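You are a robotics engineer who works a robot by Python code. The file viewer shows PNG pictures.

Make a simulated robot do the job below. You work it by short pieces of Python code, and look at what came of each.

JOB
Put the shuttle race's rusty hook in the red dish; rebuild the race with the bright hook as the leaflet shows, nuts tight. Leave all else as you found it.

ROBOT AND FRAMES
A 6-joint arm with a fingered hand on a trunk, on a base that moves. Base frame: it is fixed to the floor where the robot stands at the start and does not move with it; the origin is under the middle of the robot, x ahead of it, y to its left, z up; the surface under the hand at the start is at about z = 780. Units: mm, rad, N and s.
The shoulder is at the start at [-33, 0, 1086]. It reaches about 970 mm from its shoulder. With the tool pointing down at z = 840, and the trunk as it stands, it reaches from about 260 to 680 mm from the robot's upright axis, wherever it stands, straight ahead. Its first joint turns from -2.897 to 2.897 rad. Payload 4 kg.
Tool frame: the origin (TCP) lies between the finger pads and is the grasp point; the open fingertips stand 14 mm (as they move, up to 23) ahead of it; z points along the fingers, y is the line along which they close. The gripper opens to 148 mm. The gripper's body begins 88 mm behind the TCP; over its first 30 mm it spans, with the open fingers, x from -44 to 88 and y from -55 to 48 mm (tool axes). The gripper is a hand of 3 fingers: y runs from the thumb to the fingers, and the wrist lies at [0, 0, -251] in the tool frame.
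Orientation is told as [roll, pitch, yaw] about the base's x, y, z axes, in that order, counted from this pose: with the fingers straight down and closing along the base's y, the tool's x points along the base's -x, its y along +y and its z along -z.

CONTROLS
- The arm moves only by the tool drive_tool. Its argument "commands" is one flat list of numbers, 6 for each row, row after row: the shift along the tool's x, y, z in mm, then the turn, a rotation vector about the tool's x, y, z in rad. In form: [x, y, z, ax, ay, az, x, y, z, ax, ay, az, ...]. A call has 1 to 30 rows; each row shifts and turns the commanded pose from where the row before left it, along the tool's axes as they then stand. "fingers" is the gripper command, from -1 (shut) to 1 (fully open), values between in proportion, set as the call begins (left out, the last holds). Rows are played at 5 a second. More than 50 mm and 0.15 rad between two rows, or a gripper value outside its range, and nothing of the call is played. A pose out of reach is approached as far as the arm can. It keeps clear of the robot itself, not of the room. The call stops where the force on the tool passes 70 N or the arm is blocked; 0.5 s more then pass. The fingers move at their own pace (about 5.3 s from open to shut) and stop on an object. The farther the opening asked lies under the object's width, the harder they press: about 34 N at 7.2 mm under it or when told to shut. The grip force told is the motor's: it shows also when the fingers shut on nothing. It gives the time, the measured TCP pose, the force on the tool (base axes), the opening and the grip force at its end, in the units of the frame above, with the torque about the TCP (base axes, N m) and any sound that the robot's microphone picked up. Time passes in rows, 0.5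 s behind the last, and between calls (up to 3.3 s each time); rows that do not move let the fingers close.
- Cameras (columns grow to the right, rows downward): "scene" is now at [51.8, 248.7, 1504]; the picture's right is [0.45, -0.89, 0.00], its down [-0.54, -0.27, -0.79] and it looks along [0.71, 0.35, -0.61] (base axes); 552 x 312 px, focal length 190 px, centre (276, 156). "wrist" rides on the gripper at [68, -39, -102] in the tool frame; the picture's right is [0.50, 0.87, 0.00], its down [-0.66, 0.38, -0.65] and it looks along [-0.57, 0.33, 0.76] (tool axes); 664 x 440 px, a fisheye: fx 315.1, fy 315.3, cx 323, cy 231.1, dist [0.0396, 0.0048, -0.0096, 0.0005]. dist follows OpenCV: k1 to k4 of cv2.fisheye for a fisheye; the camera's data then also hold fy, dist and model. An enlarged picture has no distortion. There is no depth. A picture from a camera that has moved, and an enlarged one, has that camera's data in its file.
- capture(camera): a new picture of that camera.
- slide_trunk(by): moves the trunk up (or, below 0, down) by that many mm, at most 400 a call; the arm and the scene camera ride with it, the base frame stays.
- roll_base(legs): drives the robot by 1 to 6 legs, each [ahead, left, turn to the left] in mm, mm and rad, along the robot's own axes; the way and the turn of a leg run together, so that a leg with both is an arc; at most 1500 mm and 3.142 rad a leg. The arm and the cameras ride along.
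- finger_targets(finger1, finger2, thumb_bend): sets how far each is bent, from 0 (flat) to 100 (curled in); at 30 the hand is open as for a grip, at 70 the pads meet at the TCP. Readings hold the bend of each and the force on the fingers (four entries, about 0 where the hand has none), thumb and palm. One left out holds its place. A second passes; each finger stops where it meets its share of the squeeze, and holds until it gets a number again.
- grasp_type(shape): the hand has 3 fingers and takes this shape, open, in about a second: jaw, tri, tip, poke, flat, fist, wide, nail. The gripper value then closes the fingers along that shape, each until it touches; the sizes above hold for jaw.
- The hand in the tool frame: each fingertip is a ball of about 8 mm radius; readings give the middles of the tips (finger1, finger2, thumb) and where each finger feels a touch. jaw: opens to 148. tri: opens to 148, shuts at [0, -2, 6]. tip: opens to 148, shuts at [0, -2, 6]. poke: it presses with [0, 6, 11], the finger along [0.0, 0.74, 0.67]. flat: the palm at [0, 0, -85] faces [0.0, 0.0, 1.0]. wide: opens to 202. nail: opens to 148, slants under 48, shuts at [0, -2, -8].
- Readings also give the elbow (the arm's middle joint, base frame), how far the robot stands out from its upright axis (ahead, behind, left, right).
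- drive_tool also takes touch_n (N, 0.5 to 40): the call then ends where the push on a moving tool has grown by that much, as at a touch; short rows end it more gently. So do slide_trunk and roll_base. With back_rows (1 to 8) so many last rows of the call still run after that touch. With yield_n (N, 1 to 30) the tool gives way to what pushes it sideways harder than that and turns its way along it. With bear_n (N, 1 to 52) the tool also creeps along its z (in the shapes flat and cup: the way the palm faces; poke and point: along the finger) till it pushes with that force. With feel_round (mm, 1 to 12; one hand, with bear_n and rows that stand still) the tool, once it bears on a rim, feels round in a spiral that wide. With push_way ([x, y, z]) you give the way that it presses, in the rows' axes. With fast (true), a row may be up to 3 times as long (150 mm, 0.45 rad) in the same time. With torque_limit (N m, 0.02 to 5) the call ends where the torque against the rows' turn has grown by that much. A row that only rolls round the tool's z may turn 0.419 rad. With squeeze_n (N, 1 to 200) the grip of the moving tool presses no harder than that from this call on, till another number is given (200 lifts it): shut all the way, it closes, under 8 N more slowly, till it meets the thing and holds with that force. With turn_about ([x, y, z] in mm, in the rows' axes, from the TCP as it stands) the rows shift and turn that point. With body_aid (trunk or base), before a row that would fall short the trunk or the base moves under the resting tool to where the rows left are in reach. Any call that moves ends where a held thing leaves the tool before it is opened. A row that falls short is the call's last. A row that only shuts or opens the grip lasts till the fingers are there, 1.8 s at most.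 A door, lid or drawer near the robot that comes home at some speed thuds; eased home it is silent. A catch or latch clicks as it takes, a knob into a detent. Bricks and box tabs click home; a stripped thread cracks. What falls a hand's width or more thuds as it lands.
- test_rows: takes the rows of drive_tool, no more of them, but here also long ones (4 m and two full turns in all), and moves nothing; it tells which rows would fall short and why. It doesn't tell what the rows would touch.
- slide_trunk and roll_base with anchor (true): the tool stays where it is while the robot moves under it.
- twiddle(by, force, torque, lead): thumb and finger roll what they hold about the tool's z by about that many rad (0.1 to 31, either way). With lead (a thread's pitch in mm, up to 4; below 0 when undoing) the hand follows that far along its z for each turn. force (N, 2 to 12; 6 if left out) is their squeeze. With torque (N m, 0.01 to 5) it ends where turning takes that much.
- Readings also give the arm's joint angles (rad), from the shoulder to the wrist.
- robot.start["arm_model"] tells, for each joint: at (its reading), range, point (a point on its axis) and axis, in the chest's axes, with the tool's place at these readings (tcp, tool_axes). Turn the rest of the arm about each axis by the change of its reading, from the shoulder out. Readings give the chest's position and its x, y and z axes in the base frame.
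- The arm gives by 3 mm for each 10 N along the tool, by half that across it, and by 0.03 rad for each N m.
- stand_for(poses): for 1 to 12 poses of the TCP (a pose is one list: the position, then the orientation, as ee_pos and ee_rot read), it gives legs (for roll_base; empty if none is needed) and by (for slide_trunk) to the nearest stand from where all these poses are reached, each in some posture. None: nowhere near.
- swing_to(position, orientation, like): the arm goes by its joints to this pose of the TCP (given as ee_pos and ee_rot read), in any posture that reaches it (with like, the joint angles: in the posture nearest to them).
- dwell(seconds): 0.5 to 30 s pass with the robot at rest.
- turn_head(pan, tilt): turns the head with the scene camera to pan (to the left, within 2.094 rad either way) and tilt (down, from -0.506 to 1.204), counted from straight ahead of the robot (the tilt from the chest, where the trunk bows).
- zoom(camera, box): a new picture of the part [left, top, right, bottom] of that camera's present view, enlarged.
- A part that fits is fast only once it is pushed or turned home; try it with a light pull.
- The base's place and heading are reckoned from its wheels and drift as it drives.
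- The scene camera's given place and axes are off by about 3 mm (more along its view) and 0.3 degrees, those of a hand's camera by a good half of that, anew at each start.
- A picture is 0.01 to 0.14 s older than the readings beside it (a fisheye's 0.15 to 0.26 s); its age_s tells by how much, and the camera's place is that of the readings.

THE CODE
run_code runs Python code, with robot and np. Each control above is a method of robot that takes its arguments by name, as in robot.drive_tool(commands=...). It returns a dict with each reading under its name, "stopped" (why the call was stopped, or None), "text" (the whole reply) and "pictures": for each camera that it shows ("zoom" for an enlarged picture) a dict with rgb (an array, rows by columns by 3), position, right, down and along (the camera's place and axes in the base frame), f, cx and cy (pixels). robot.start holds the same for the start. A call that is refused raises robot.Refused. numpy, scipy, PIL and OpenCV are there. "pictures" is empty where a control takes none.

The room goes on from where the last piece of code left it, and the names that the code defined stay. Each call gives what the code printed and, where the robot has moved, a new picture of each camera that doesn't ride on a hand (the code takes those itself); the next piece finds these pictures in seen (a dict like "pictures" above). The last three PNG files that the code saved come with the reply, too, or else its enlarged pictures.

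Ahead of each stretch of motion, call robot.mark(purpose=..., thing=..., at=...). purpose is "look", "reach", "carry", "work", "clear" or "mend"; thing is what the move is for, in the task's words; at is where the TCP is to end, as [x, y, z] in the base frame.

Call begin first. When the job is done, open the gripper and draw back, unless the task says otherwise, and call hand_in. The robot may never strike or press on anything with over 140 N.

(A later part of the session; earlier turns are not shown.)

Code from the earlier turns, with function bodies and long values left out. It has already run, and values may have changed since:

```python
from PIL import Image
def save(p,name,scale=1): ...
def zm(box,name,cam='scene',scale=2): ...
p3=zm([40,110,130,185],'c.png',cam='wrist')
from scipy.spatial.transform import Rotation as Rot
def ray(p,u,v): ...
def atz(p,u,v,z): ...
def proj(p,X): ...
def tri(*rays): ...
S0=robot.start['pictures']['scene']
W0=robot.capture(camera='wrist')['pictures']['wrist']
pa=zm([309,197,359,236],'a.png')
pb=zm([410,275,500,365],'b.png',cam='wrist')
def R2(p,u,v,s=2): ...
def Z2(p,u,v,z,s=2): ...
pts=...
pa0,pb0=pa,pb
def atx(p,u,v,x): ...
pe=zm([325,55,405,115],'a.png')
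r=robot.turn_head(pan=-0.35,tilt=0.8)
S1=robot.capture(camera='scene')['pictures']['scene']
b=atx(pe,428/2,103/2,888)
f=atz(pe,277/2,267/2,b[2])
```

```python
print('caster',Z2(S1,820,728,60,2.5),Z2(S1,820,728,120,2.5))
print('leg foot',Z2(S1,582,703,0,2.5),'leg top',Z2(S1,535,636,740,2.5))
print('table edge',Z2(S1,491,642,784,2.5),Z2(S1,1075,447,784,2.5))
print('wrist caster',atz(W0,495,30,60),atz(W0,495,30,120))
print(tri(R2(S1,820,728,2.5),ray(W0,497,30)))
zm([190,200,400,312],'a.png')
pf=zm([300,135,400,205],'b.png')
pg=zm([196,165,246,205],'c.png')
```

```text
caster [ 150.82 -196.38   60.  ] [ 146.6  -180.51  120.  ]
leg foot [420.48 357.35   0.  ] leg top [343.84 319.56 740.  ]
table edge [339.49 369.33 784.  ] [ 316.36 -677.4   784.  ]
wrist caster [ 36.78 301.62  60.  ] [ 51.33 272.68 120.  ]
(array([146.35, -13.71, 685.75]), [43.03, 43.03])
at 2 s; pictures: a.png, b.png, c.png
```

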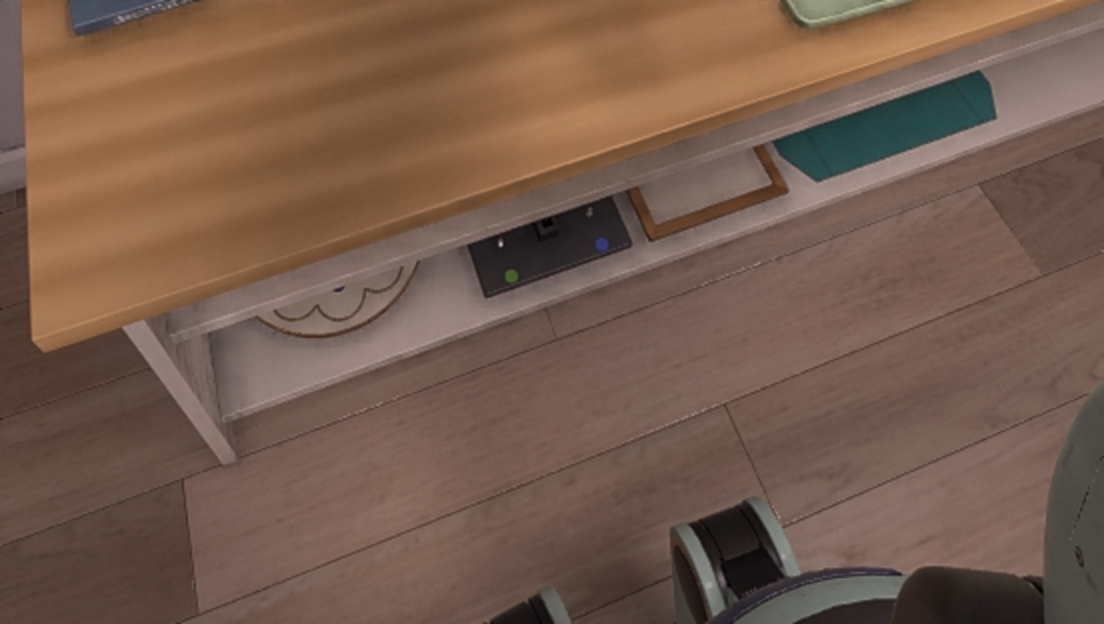

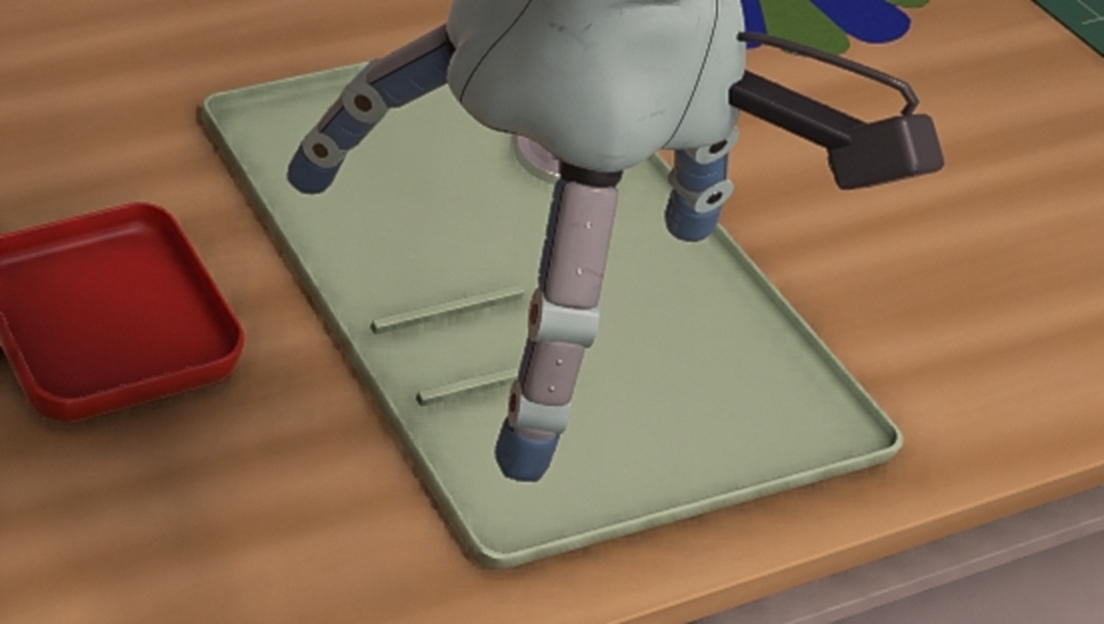

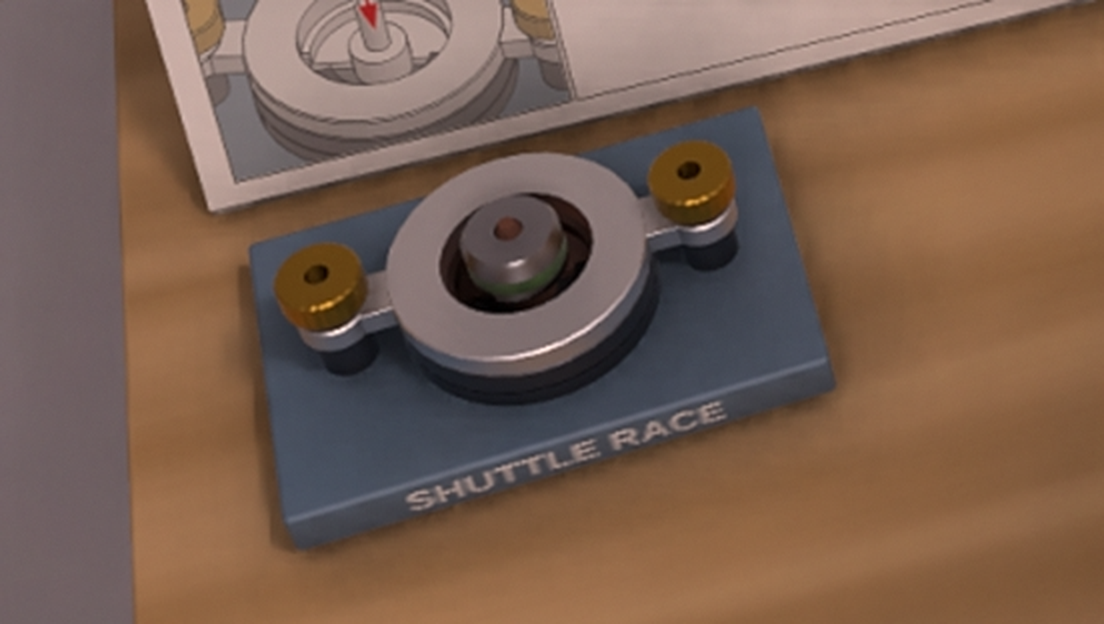

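```python
from PIL import ImageDraw
from scipy.optimize import least_squares
def circ(c,r,n=90):
    t=np.linspace(0,2*np.pi,n); return np.stack([c[0]+r*np.cos(t),c[1]+r*np.sin(t),np.full(n,c[2])],1)
def overlay(p,curves,name,s=2,crop=None):
    im=Image.fromarray(np.asarray(p['rgb']).astype('uint8')); im=im.resize((int(im.width*s),int(im.height*s)),Image.LANCZOS); d=ImageDraw.Draw(im)
    cols=['red','lime','cyan','yellow','magenta','white','orange']
    for i,c in enumerate(curves):
        q=(proj(p,c)+0.5)*s-0.5
        if len(q)==1: 
            u,v=q[0]; d.line([(u-6,v),(u+6,v)],fill=cols[i%7]); d.line([(u,v-6),(u,v+6)],fill=cols[i%7])
        else: d.line([tuple(x) for x in q],fill=cols[i%7],width=1)
    if crop: im=im.crop(crop)
    im.save(name)
def fitcirc(obs,x0,fix=None):
    # obs: list of (p,[(u,v)..],s); x=(cx,cy,z,r)
    fix=fix or {}
    def res(x):
        x=x.copy()
        for k,v in fix.items(): x[k]=v
        out=[]
        for p,pts,s in obs:
            for u,v in pts:
                X=Z2(p,u,v,x[2],s); out.append(np.hypot(X[0]-x[0],X[1]-x[1])-x[3])
        return out
    s=least_squares(res,np.array(x0,float)); x=s.x
    for k,v in fix.items(): x[k]=v
    return x,round(float(np.std(s.fun)),2)
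print('ring inner',fitcirc([(pa0,[(478,235),(545,185),(640,268),(575,319),(500,285),(620,220)],2),(pb0,[(417,687),(693,645),(600,596),(500,612),(450,724),(670,686)],2)],[604,248,821,20]))
print('ring outer',fitcirc([(pa0,[(420,230),(540,141),(698,280),(575,369),(465,322),(660,188)],2),(pb0,[(790,620),(600,538),(480,557),(320,710),(450,782),(720,553)],2)],[604,248,821,34]))
print('nutR',fitcirc([(pa0,[(720,290),(765,254),(814,300),(768,333)],2),(pb0,[(255,665),(335,619),(412,648),(330,697)],2)],[604,197,836,12]))
print('bobbin',fitcirc([(pa0,[(513,222),(562,188),(615,232),(563,267)],2),(pb0,[(485,728),(570,680),(660,715),(570,768)],2)],[604,248,832,12]))
C=np.array([604,247.9]);NR=np.array([604.4,196.7]);NL=np.array([603.3,298.8])
cv=[circ([*C,822],34),circ([*C,816],34),circ([*C,800],34),circ([*NR,836.4],12),circ([*NR,826],12),circ([*NR,822],10),circ([*NR,800],7.5),circ([*C,831],13.5),circ([*C,823],13.5),circ([*C,817],13.5)]
overlay(pa0,cv,'a.png');overlay(pb0,cv,'b.png',s=3,crop=(250,550,1400,1350))
```

```text
ring inner (array([603.52, 247.49, 822.86,  20.72]), 0.31)
ring outer (array([603.96, 247.44, 822.34,  35.97]), 0.75)
nutR (array([604.05, 196.83, 836.11,  11.56]), 0.63)
bobbin (array([604.15, 247.9 , 831.97,  13.07]), 0.27)
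at 2 s; pictures: a.png, b.png
```

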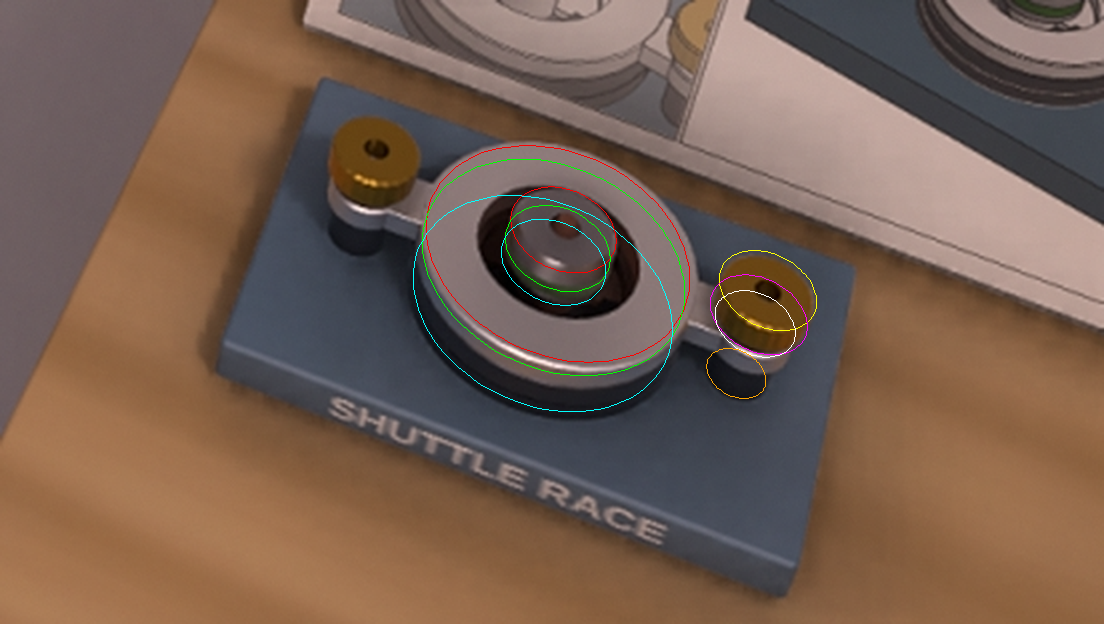

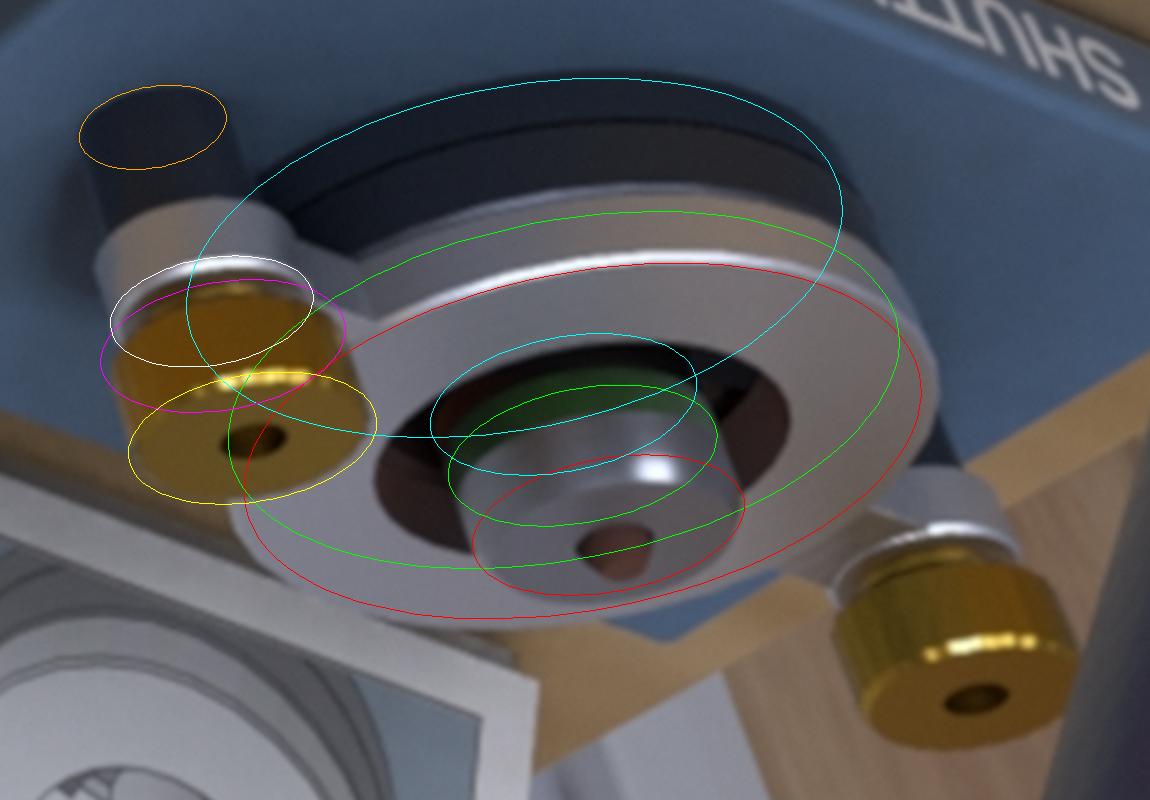

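```python
ST={}
def upd(r,show=True):
    global ST
    ST=r
    if show:
        print('t',r['time'],'pos',r['ee_pos'],'rot',r['ee_rot'],'F',r['wrist_force'],'T',r['ft_torque'],'open',r['opening'],'grip',r['grasp_force'],'ff',r['finger forces'],'stopped',r['stopped'])
        known=('time','ee_pos','ee_rot','wrist_force','ft_torque','opening','grasp_force','shape','bend','finger forces','fingertips','joint angles','elbow','trunk travel','robot x','stands out','chest ','head pan')
        for l in r['text'].split('\n'):
            if not l.startswith(known): print('   >',l)
    return r
robot.mark(purpose='reach',thing='bobbin case of the shuttle race',at=[604,248,830])
r=upd(robot.roll_base(legs=[[110,-20,0]])); print(r['robot x, y, heading'])
r=upd(robot.grasp_type(shape='nail')); print(r['fingertips'],r['bend'])
S2=robot.capture(camera='scene')['pictures']['scene']
def zat(cam,X,half,name,scale=2):
    p=robot.capture(camera=cam)['pictures'][cam]; u,v=proj(p,np.array(X,float))[0]
    H,W=p['rgb'].shape[:2]
    hv=half*(312/552 if cam=='scene' else 1)
    return zm([max(0,u-half),max(0,v-hv),min(W,u+half),min(H,v+hv)],name,cam,scale)
pa=zat('scene',[604,248,820],30,'a.png')
pb=zat('wrist',[604,248,820],55,'b.png')
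pc=zat('wrist',[585,-425,795],45,'c.png')
```

```text
t 3.2 pos [472.2, -193.7, 1023.7] rot [0.0, 0.0, -0.002] F [-0.9, -0.1, 0.8] T [-0.02, 0.0, -0.05] open 147.7 grip 0.0 ff [0.1, 0.1, 0.1, 0.0, 0.1, 0.1] stopped None
[108.3, -22.4, -0.001]
t 4.1 pos [473.4, -194.5, 1022.6] rot [0.0, 0.0, -0.002] F [-0.3, -0.3, -0.9] T [0.01, 0.03, 0.02] open 147.7 grip 0.1 ff [0.0, 0.0, 0.0, 0.0, 0.0, 0.0] stopped None
[[70.7, 40.3, 5.8], [-71.6, 41.3, 6.4], [0.3, -81.9, 6.0]] [30.0, 30.0, 30.0]
at 4 s; pictures: scene, a.png, b.png, c.png
```

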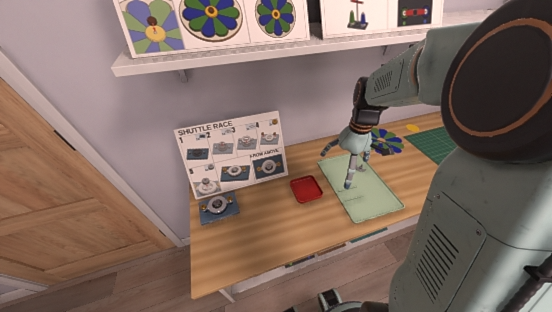

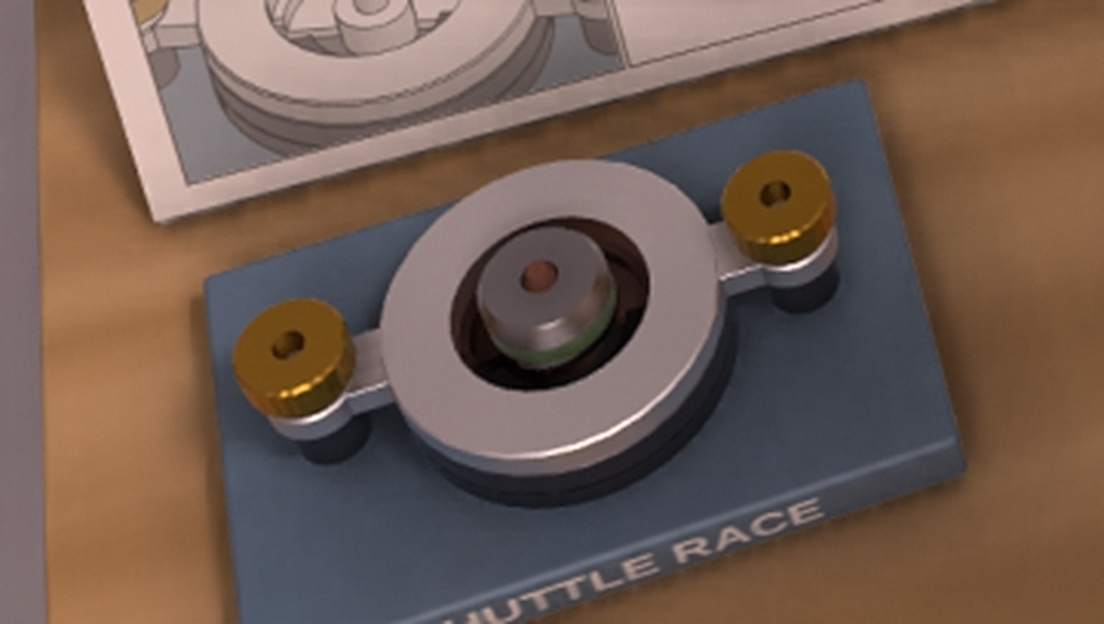

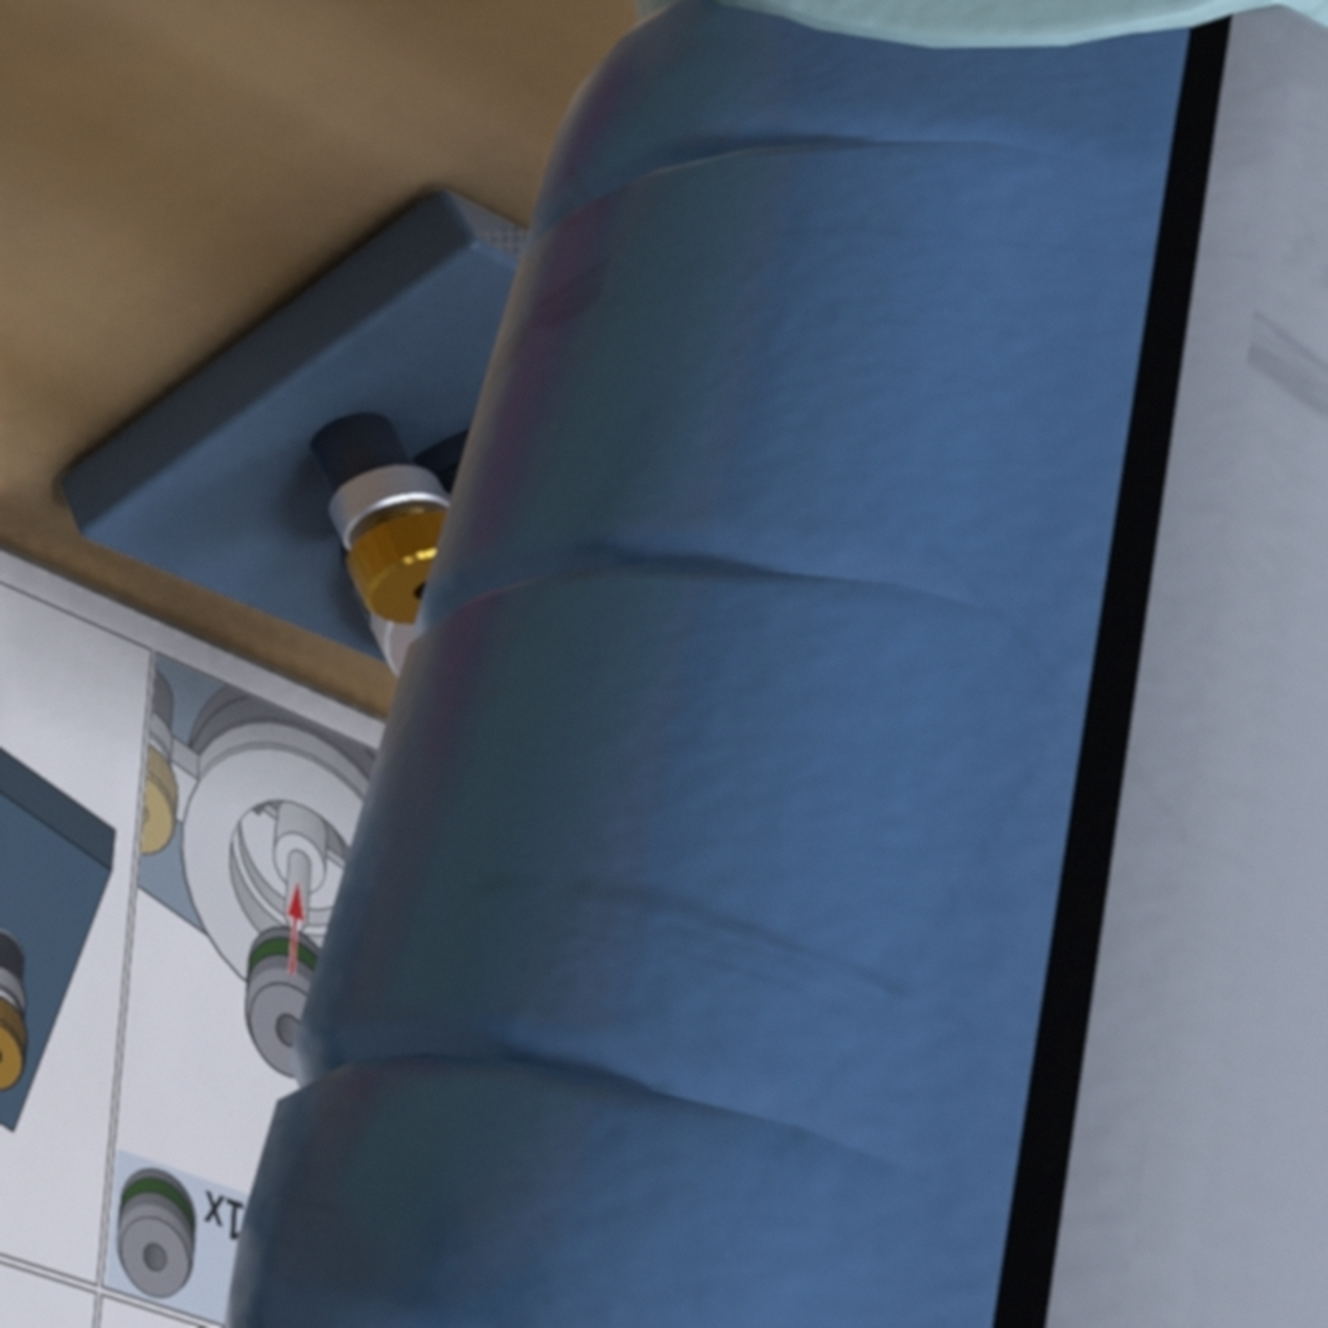

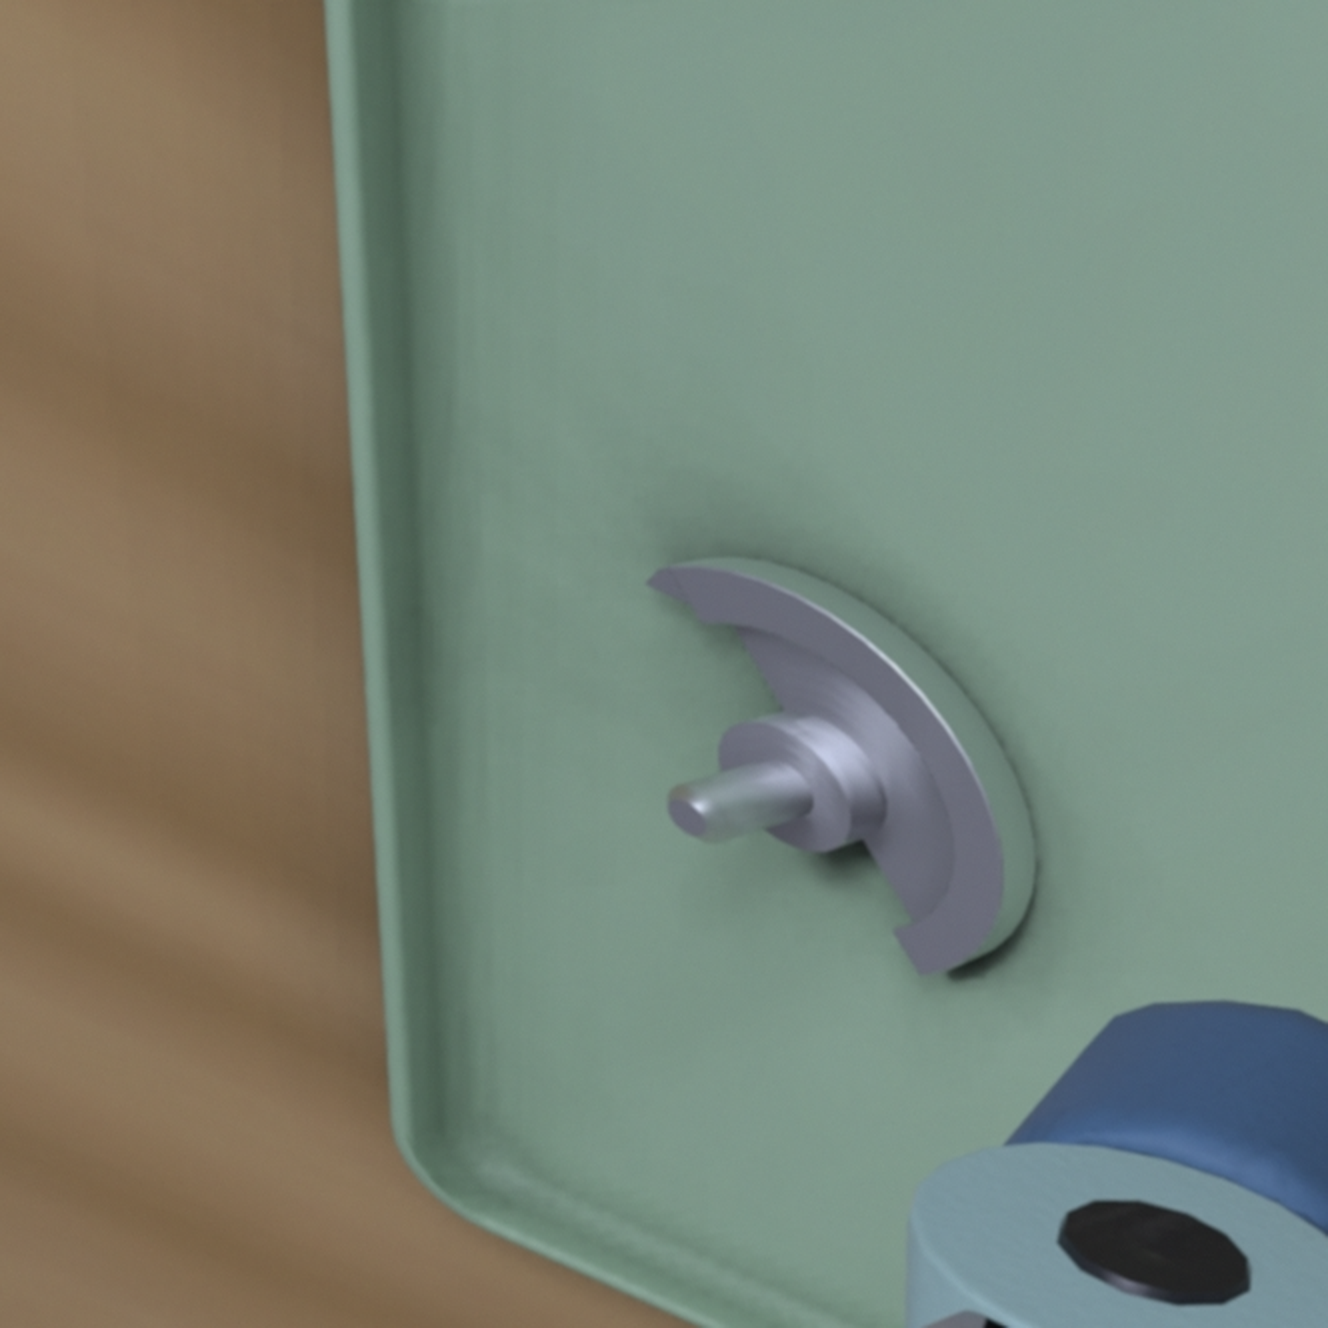

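```python
print('after roll: pin',Z2(pa,539,272,835),'nutR',Z2(pa,775,193,836.3),'nutL',Z2(pa,288,346,836.3))
print('hook tip',tri(R2(p3,600,824),R2(pc,688,817)))
hookA,hookB=p3,pc
R0=np.diag([-1.,1,-1])
def Rof(rpy): return Rot.from_euler('xyz',rpy).as_matrix()@R0
def pose(r=None):
    r=r or ST; return np.array(r['ee_pos'],float),Rof(r['ee_rot'])
def fv(mm): return float(np.clip(mm/74-1,-1,1))
def rows_from(poses,start=None):
    p,R=start or pose(); out=[]
    for q,Q in poses:
        out+=list(R.T@(q-p))+list(Rot.from_matrix(R.T@Q).as_rotvec()); p,R=q,Q
    return [float(x) for x in out]
def plan(wps,yaw=None,step=40,rstep=0.13,rnd=25,nmin=1,turn=(0,1),start=None,rp=(0,0)):
    p,R=start or pose(); rpy0=Rot.from_matrix(R@R0).as_euler('xyz')
    if yaw is None: yaw=rpy0[2]
    P=[p]+[np.array(w,float) for w in wps]; pts=[P[0]]
    for i in range(1,len(P)-1):
        a,b,c=P[i-1],P[i],P[i+1]; la,lc=np.linalg.norm(a-b),np.linalg.norm(c-b)
        s=b+(a-b)/la*min(rnd,la*0.5); e=b+(c-b)/lc*min(rnd,lc*0.5)
        for t in np.linspace(0,1,10): pts.append((1-t)**2*s+2*t*(1-t)*b+t*t*e)
    pts.append(P[-1]); pts=np.array(pts)
    s=np.r_[0,np.cumsum(np.linalg.norm(np.diff(pts,axis=0),axis=1))]; L=max(s[-1],1e-6)
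    rpy1=np.array([rp[0],rp[1],yaw])
    for n in range(nmin,200):
        t=np.arange(1,n+1)/n; e=0.45*t+0.55*(1-np.cos(np.pi*t))/2
        Q=np.stack([np.interp(e*L,s,pts[:,k]) for k in range(3)],1)
        w=np.clip((e-turn[0])/(turn[1]-turn[0]),0,1)
        A=rpy0+np.outer(w,rpy1-rpy0)
        if np.max(np.linalg.norm(np.diff(np.vstack([p,Q]),axis=0),axis=1))<=step and np.max(np.linalg.norm(np.diff(np.vstack([rpy0,A]),axis=0),axis=1))<=rstep: break
    return [(q,Rof(a)) for q,a in zip(Q,A)]
def go(wps,yaw=None,hold=0,show=True,**kw):
    pk={k:kw.pop(k) for k in list(kw) if k in('step','rstep','rnd','nmin','turn','start','rp')}
    rows=rows_from(plan(wps,yaw,**pk),pk.get('start'))+[0.]*6*hold
    assert len(rows)<=180,len(rows)/6
    return upd(robot.drive_tool(commands=rows,**kw),show)
rows=rows_from(plan([[590,220,915],[604,248,880]],-0.524,nmin=19,rnd=60))
print(len(rows)/6,robot.test_rows(commands=rows)['text'])
r=go([[590,220,915],[604,248,880]],-0.524,nmin=19,rnd=60,fingers=fv(38)); print(r['fingertips'],r['bend'],r['joint angles'],r['elbow'])
W1=robot.capture(camera='wrist')['pictures']['wrist']; save(W1,'a.png',2)
pb=zat('wrist',[604,248,835],130,'b.png')
pa=zat('scene',[604,248,850],40,'c.png')
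```

```text
after roll: pin [604.72 247.57 835.  ] nutR [605.93 196.95 836.3 ] nutL [604.09 298.91 836.3 ]
hook tip (array([ 590.82, -430.75,  809.76]), [1.5, 1.5])
19.0 every row is in reach
fingertips at the last pose, as now bent (base frame): [[561.0, 320.0, 874.0], [684.0, 249.0, 874.0], [561.0, 178.0, 874.0]]
t 8.4 pos [603.3, 250.2, 880.3] rot [-0.003, 0.003, -0.525] F [0.5, 1.8, -0.1] T [0.01, 0.02, 0.02] open 37.7 grip 0.0 ff [0.0, 0.0, 0.1, 0.1, 0.1, 0.0] stopped None
   > joints allow a turn about the tool's z of: [3.491, -2.443]
[[23.5, 13.7, -8.2], [-22.7, 12.8, -7.8], [0.1, -27.1, -7.3]] [64.0, 64.0, 53.0] [-0.485, 0.667, 0.0, 1.429, -0.096, 0.908, -0.508] [346.8, 102.1, 1314.5]
at 8 s; pictures: scene, a.png, b.png, c.png
```

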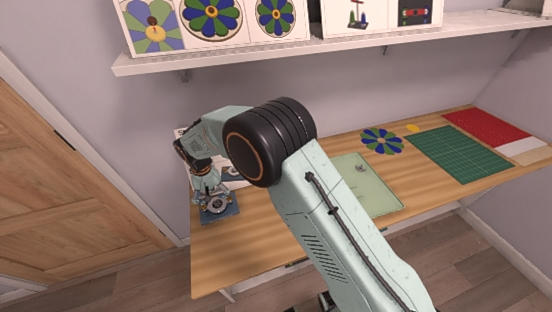

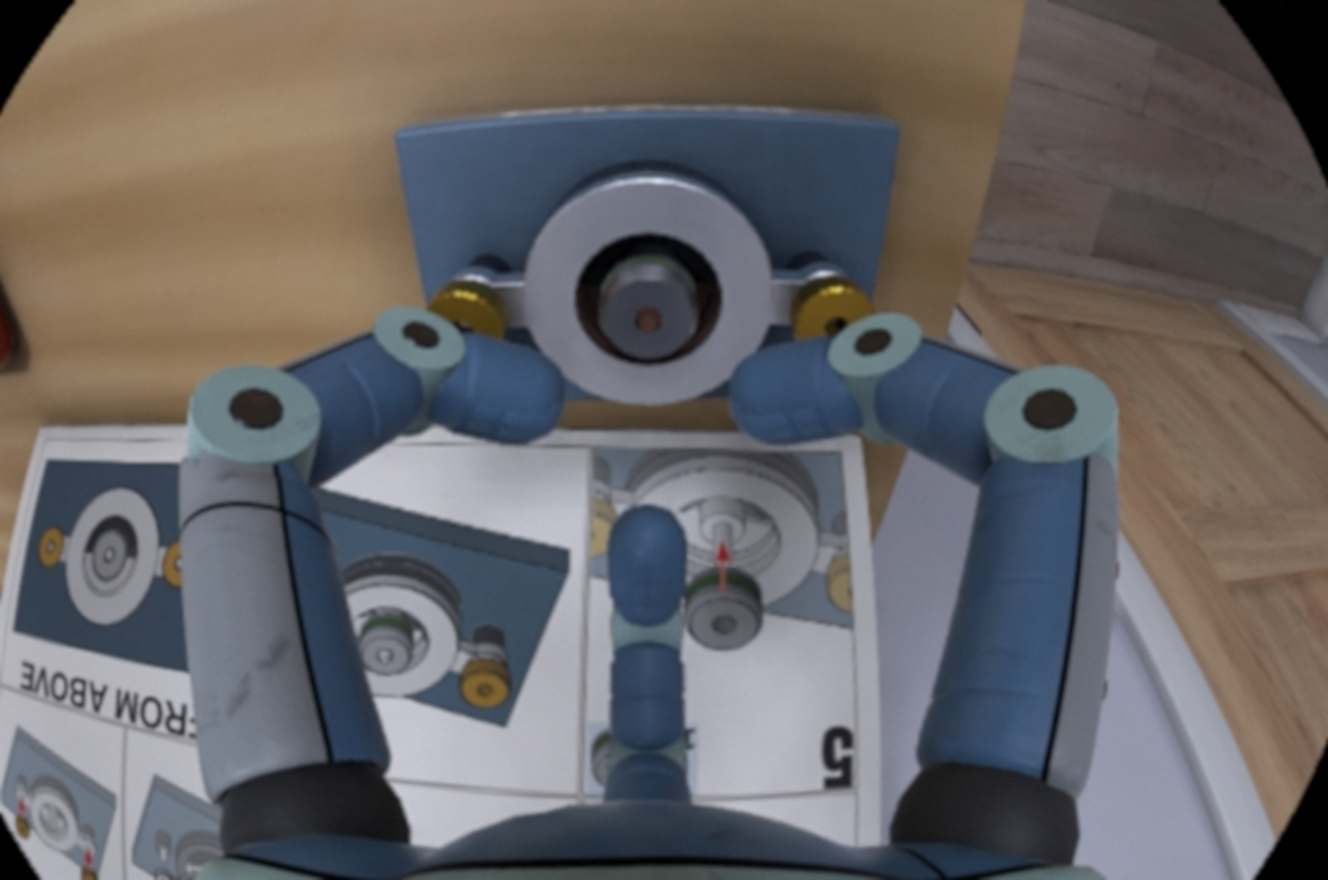

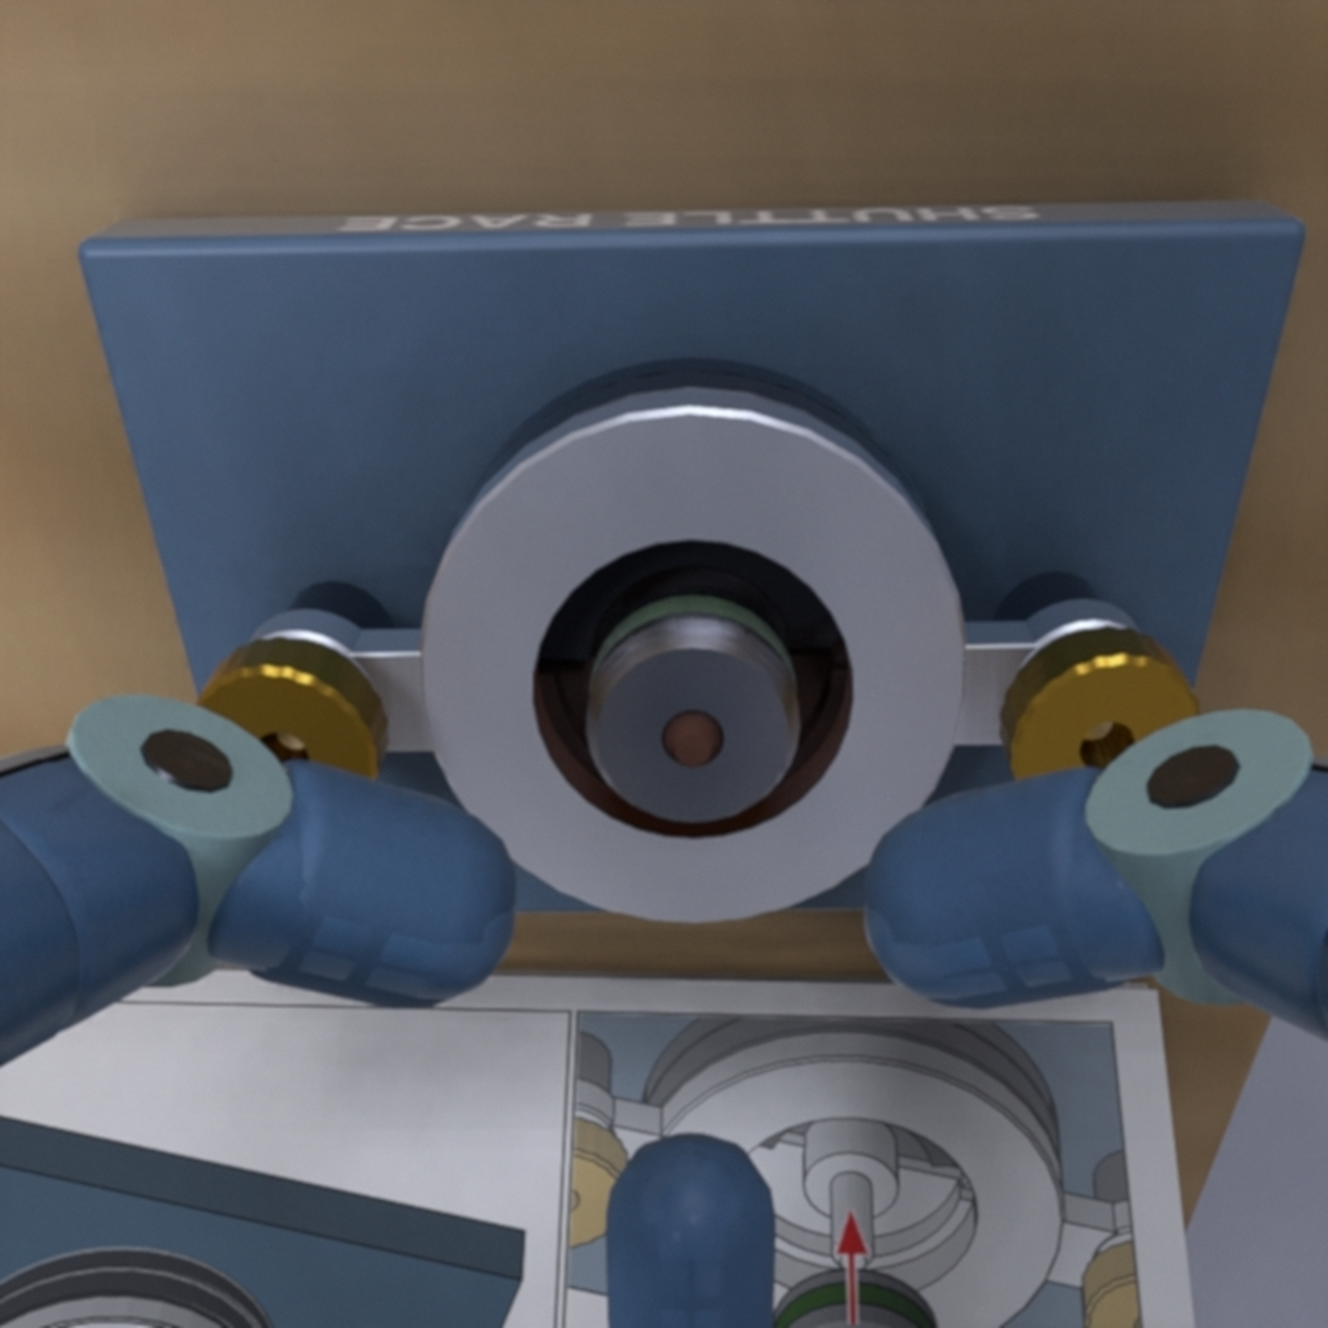

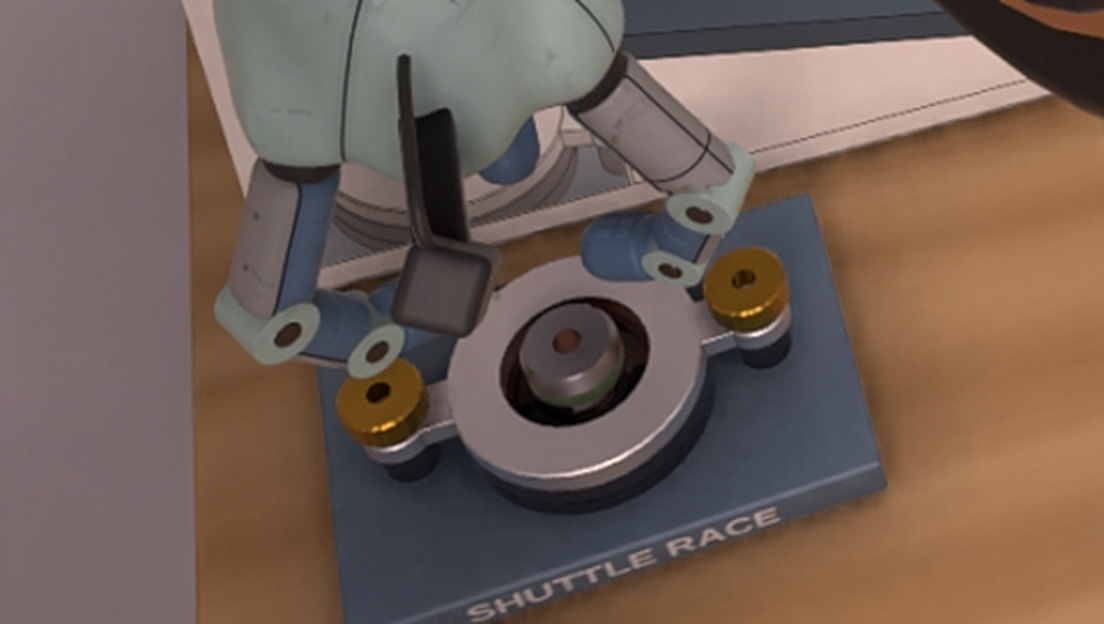

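```python
def to_tool(X,r=None):
    p,R=pose(r); return (np.array(X)-p)@R
def from_tool(x,r=None):
    p,R=pose(r); return p+np.array(x)@R.T
def ray_tool(p,u,v,s=2,r=None):
    o,d=R2(p,u,v,s); P,R=pose(r); return (o-P)@R,d@R
o,d=ray_tool(pb,186,760); print('cam',o,'distal joint',o+d*(10-o[0])/d[0])
for q in [(70,735),(290,800),(140,697),(230,838)]:
    o,d=ray_tool(pb,*q); print(o+d*(10-o[0])/d[0])
o,d=ray_tool(W1,255,408); print('mid joint',o+d*(10-o[0])/d[0])
for z in (818,820,822.5):
    print(z,'ring in',fitcirc([(pb,[(533,688),(693,540),(853,688),(693,838),(580,583),(808,583)],2)],[604,248,z,20],{2:z}),
      'out',fitcirc([(pb,[(422,665),(693,408),(964,660),(693,922)],2)],[604,248,z,36],{2:z}))
    print('   plate',Z2(pb,80,250,z-22.5),Z2(pb,1304,228,z-22.5),'bob',fitcirc([(pb,[(594,735),(693,648),(793,735),(693,824)],2)],[604,248,z,13],{2:z+10}),'pin',Z2(pb,693,745,z+12.5))
pb1=pb
ph=zat('scene',[590,-430,795],20,'a.png')
print(ST['robot x, y, heading'],ST['chest position'])
```

```text
cam [  66.99  -38.81 -101.58] distal joint [ 10.   -46.15 -18.55]
[ 10.   -53.07 -21.49]
[ 10.   -38.82 -17.72]
[ 10.   -50.85 -13.72]
[ 10.   -41.35 -24.83]
mid joint [ 10.   -60.11 -46.78]
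818 ring in (array([606.88, 250.89, 818.  ,  21.28]), 0.06) out (array([606.75, 250.86, 818.  ,  35.96]), 0.23)
   plate [558.49 175.85 795.5 ] [556.25 324.8  795.5 ] bob (array([607.45, 250.91, 828.  ,  12.52]), 0.17) pin [606.82 250.84 830.5 ]
820 ring in (array([605.9 , 250.89, 820.  ,  21.02]), 0.06) out (array([605.77, 250.85, 820.  ,  35.52]), 0.23)
   plate [558.15 176.65 797.5 ] [555.93 324.01 797.5 ] bob (array([606.4 , 250.9 , 830.  ,  12.35]), 0.17) pin [605.75 250.83 832.5 ]
822.5 ring in (array([604.67, 250.88, 822.5 ,  20.69]), 0.06) out (array([604.55, 250.84, 822.5 ,  34.98]), 0.22)
   plate [557.72 177.65 800.  ] [555.53 323.01 800.  ] bob (array([605.08, 250.89, 832.5 ,  12.15]), 0.16) pin [604.43 250.83 835.  ]
[108.6, -22.4, -0.001] [47.4, -19.6, 1090.3]
at 8 s; pictures: a.png
```

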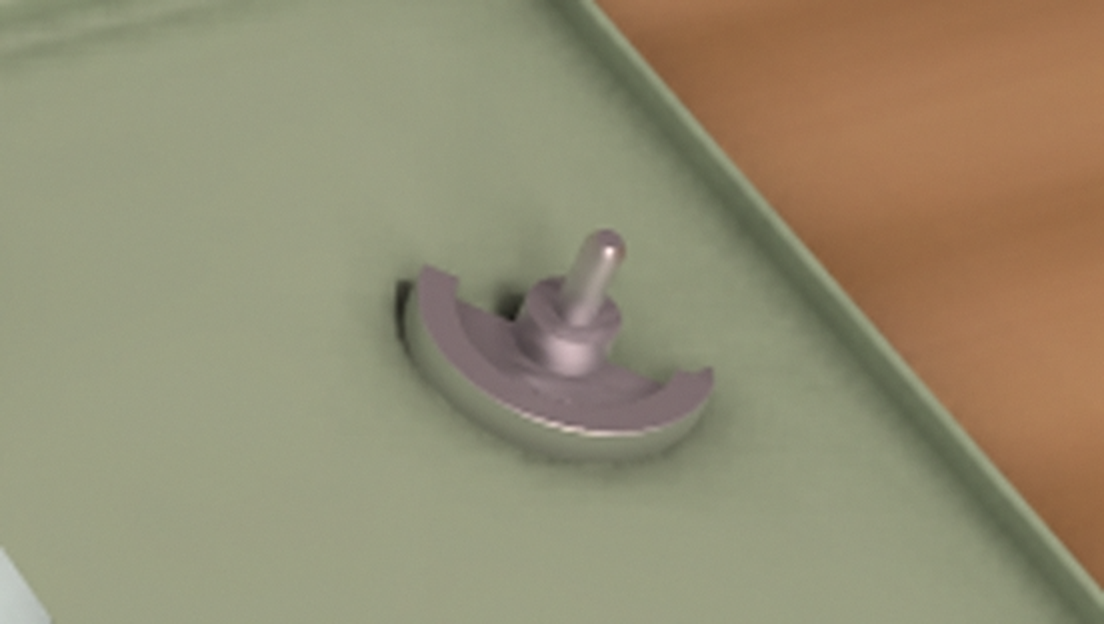

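```python
LOG=[]
def wz(name,half=110,xt=(0,0,0),scale=2):
    p=zat('wrist',from_tool(xt),half,name,scale); LOG.append((ST,p))
    print('cam in tool',to_tool(p['position'])); return p
r=go([[606.3,250.6,838]],-0.509,step=15)
pb=wz('a.png',130)
```

```text
t 9.5 pos [607.4, 250.9, 837.9] rot [0.008, -0.003, -0.51] F [-0.2, 0.3, 0.2] T [0.02, -0.01, -0.01] open 37.7 grip 0.0 ff [0.0, 0.0, 0.0, 0.0, 0.0, 0.0] stopped None
   > joints allow a turn about the tool's z of: [3.491, -2.443]
cam in tool [  68.85  -40.04 -102.33]
at 10 s; pictures: scene, a.png
```

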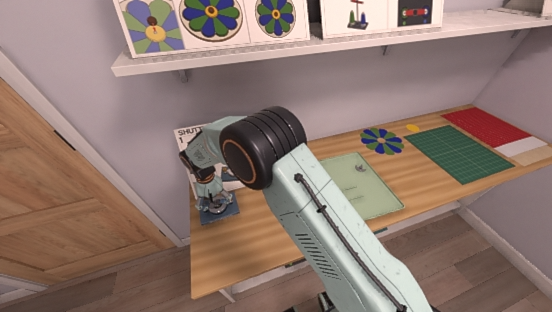

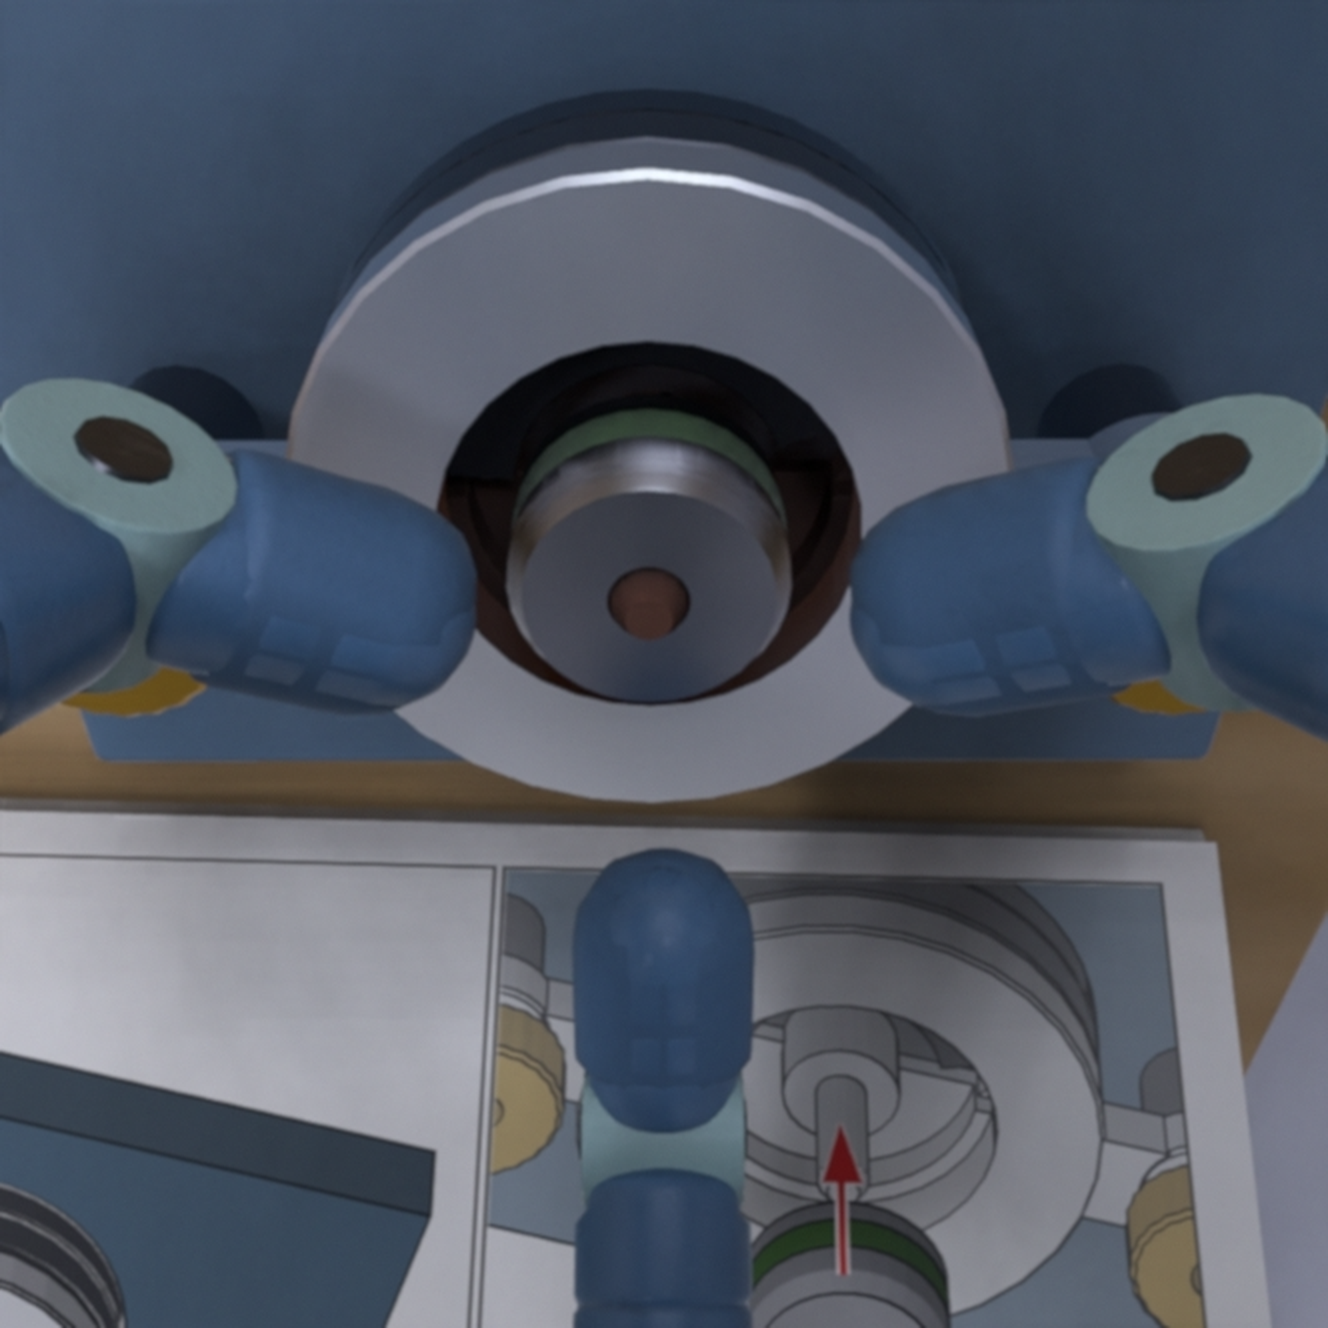

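```python
def camR(p): 
    M=np.stack([p['right'],p['down'],p['along']],1); U,_,V=np.linalg.svd(M); return U@V
RC=R0.T@camR(W0); OFF=np.array([68,-39.25,-102.2])
def campose(p):
    R=camR(p)@RC.T; return np.array(p['position'])-R@OFF,R
np.set_printoptions(precision=4,suppress=True)
for p in (W0,hookB,pb1,pb):
    t,R=campose(p); print(t,Rot.from_matrix(R@R0).as_euler('xyz'))
for i in range(3):
    r=robot.capture(camera='wrist'); print(r['pictures']['wrist']['position'],r.get('ee_pos'),r.get('ee_rot'))
np.set_printoptions(precision=2,suppress=True)
print('ring in',fitcirc([(pb1,[(533,688),(693,540),(853,688),(693,838),(580,583),(808,583)],2),(pb,[(650,341),(861,520),(650,703),(441,495),(490,405),(810,405)],2)],[604,248,820,20]))
print('bob top',fitcirc([(pb1,[(597,735),(693,648),(790,735),(693,824)],2),(pb,[(523,595),(650,491),(777,595),(650,700)],2)],[604,248,830,12]))
print('hole',tri(R2(pb1,693,738),R2(pb,649,602)))
```

```text
[ 363.   -172.95 1023.  ] [0. 0. 0.]
[ 473.2392 -191.2291 1021.8676] [ 0.0005  0.0008 -0.0005]
[604.3691 250.215  879.6592] [-0.0026  0.0035 -0.524 ]
[606.1256 250.6038 837.9072] [ 0.0076 -0.0015 -0.5108]
[527.1 249.  939.7] None None
[527.1 249.  939.7] None None
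[527.1 249.  939.7] None None
ring in (array([612.98, 250.35, 805.59,  23.05]), 0.44)
bob top (array([613.14, 250.36, 817.22,  13.21]), 0.42)
hole (array([611.73, 250.27, 819.29]), [0.61, 0.61])
at 10 s; pictures: none, as the robot has not moved
```

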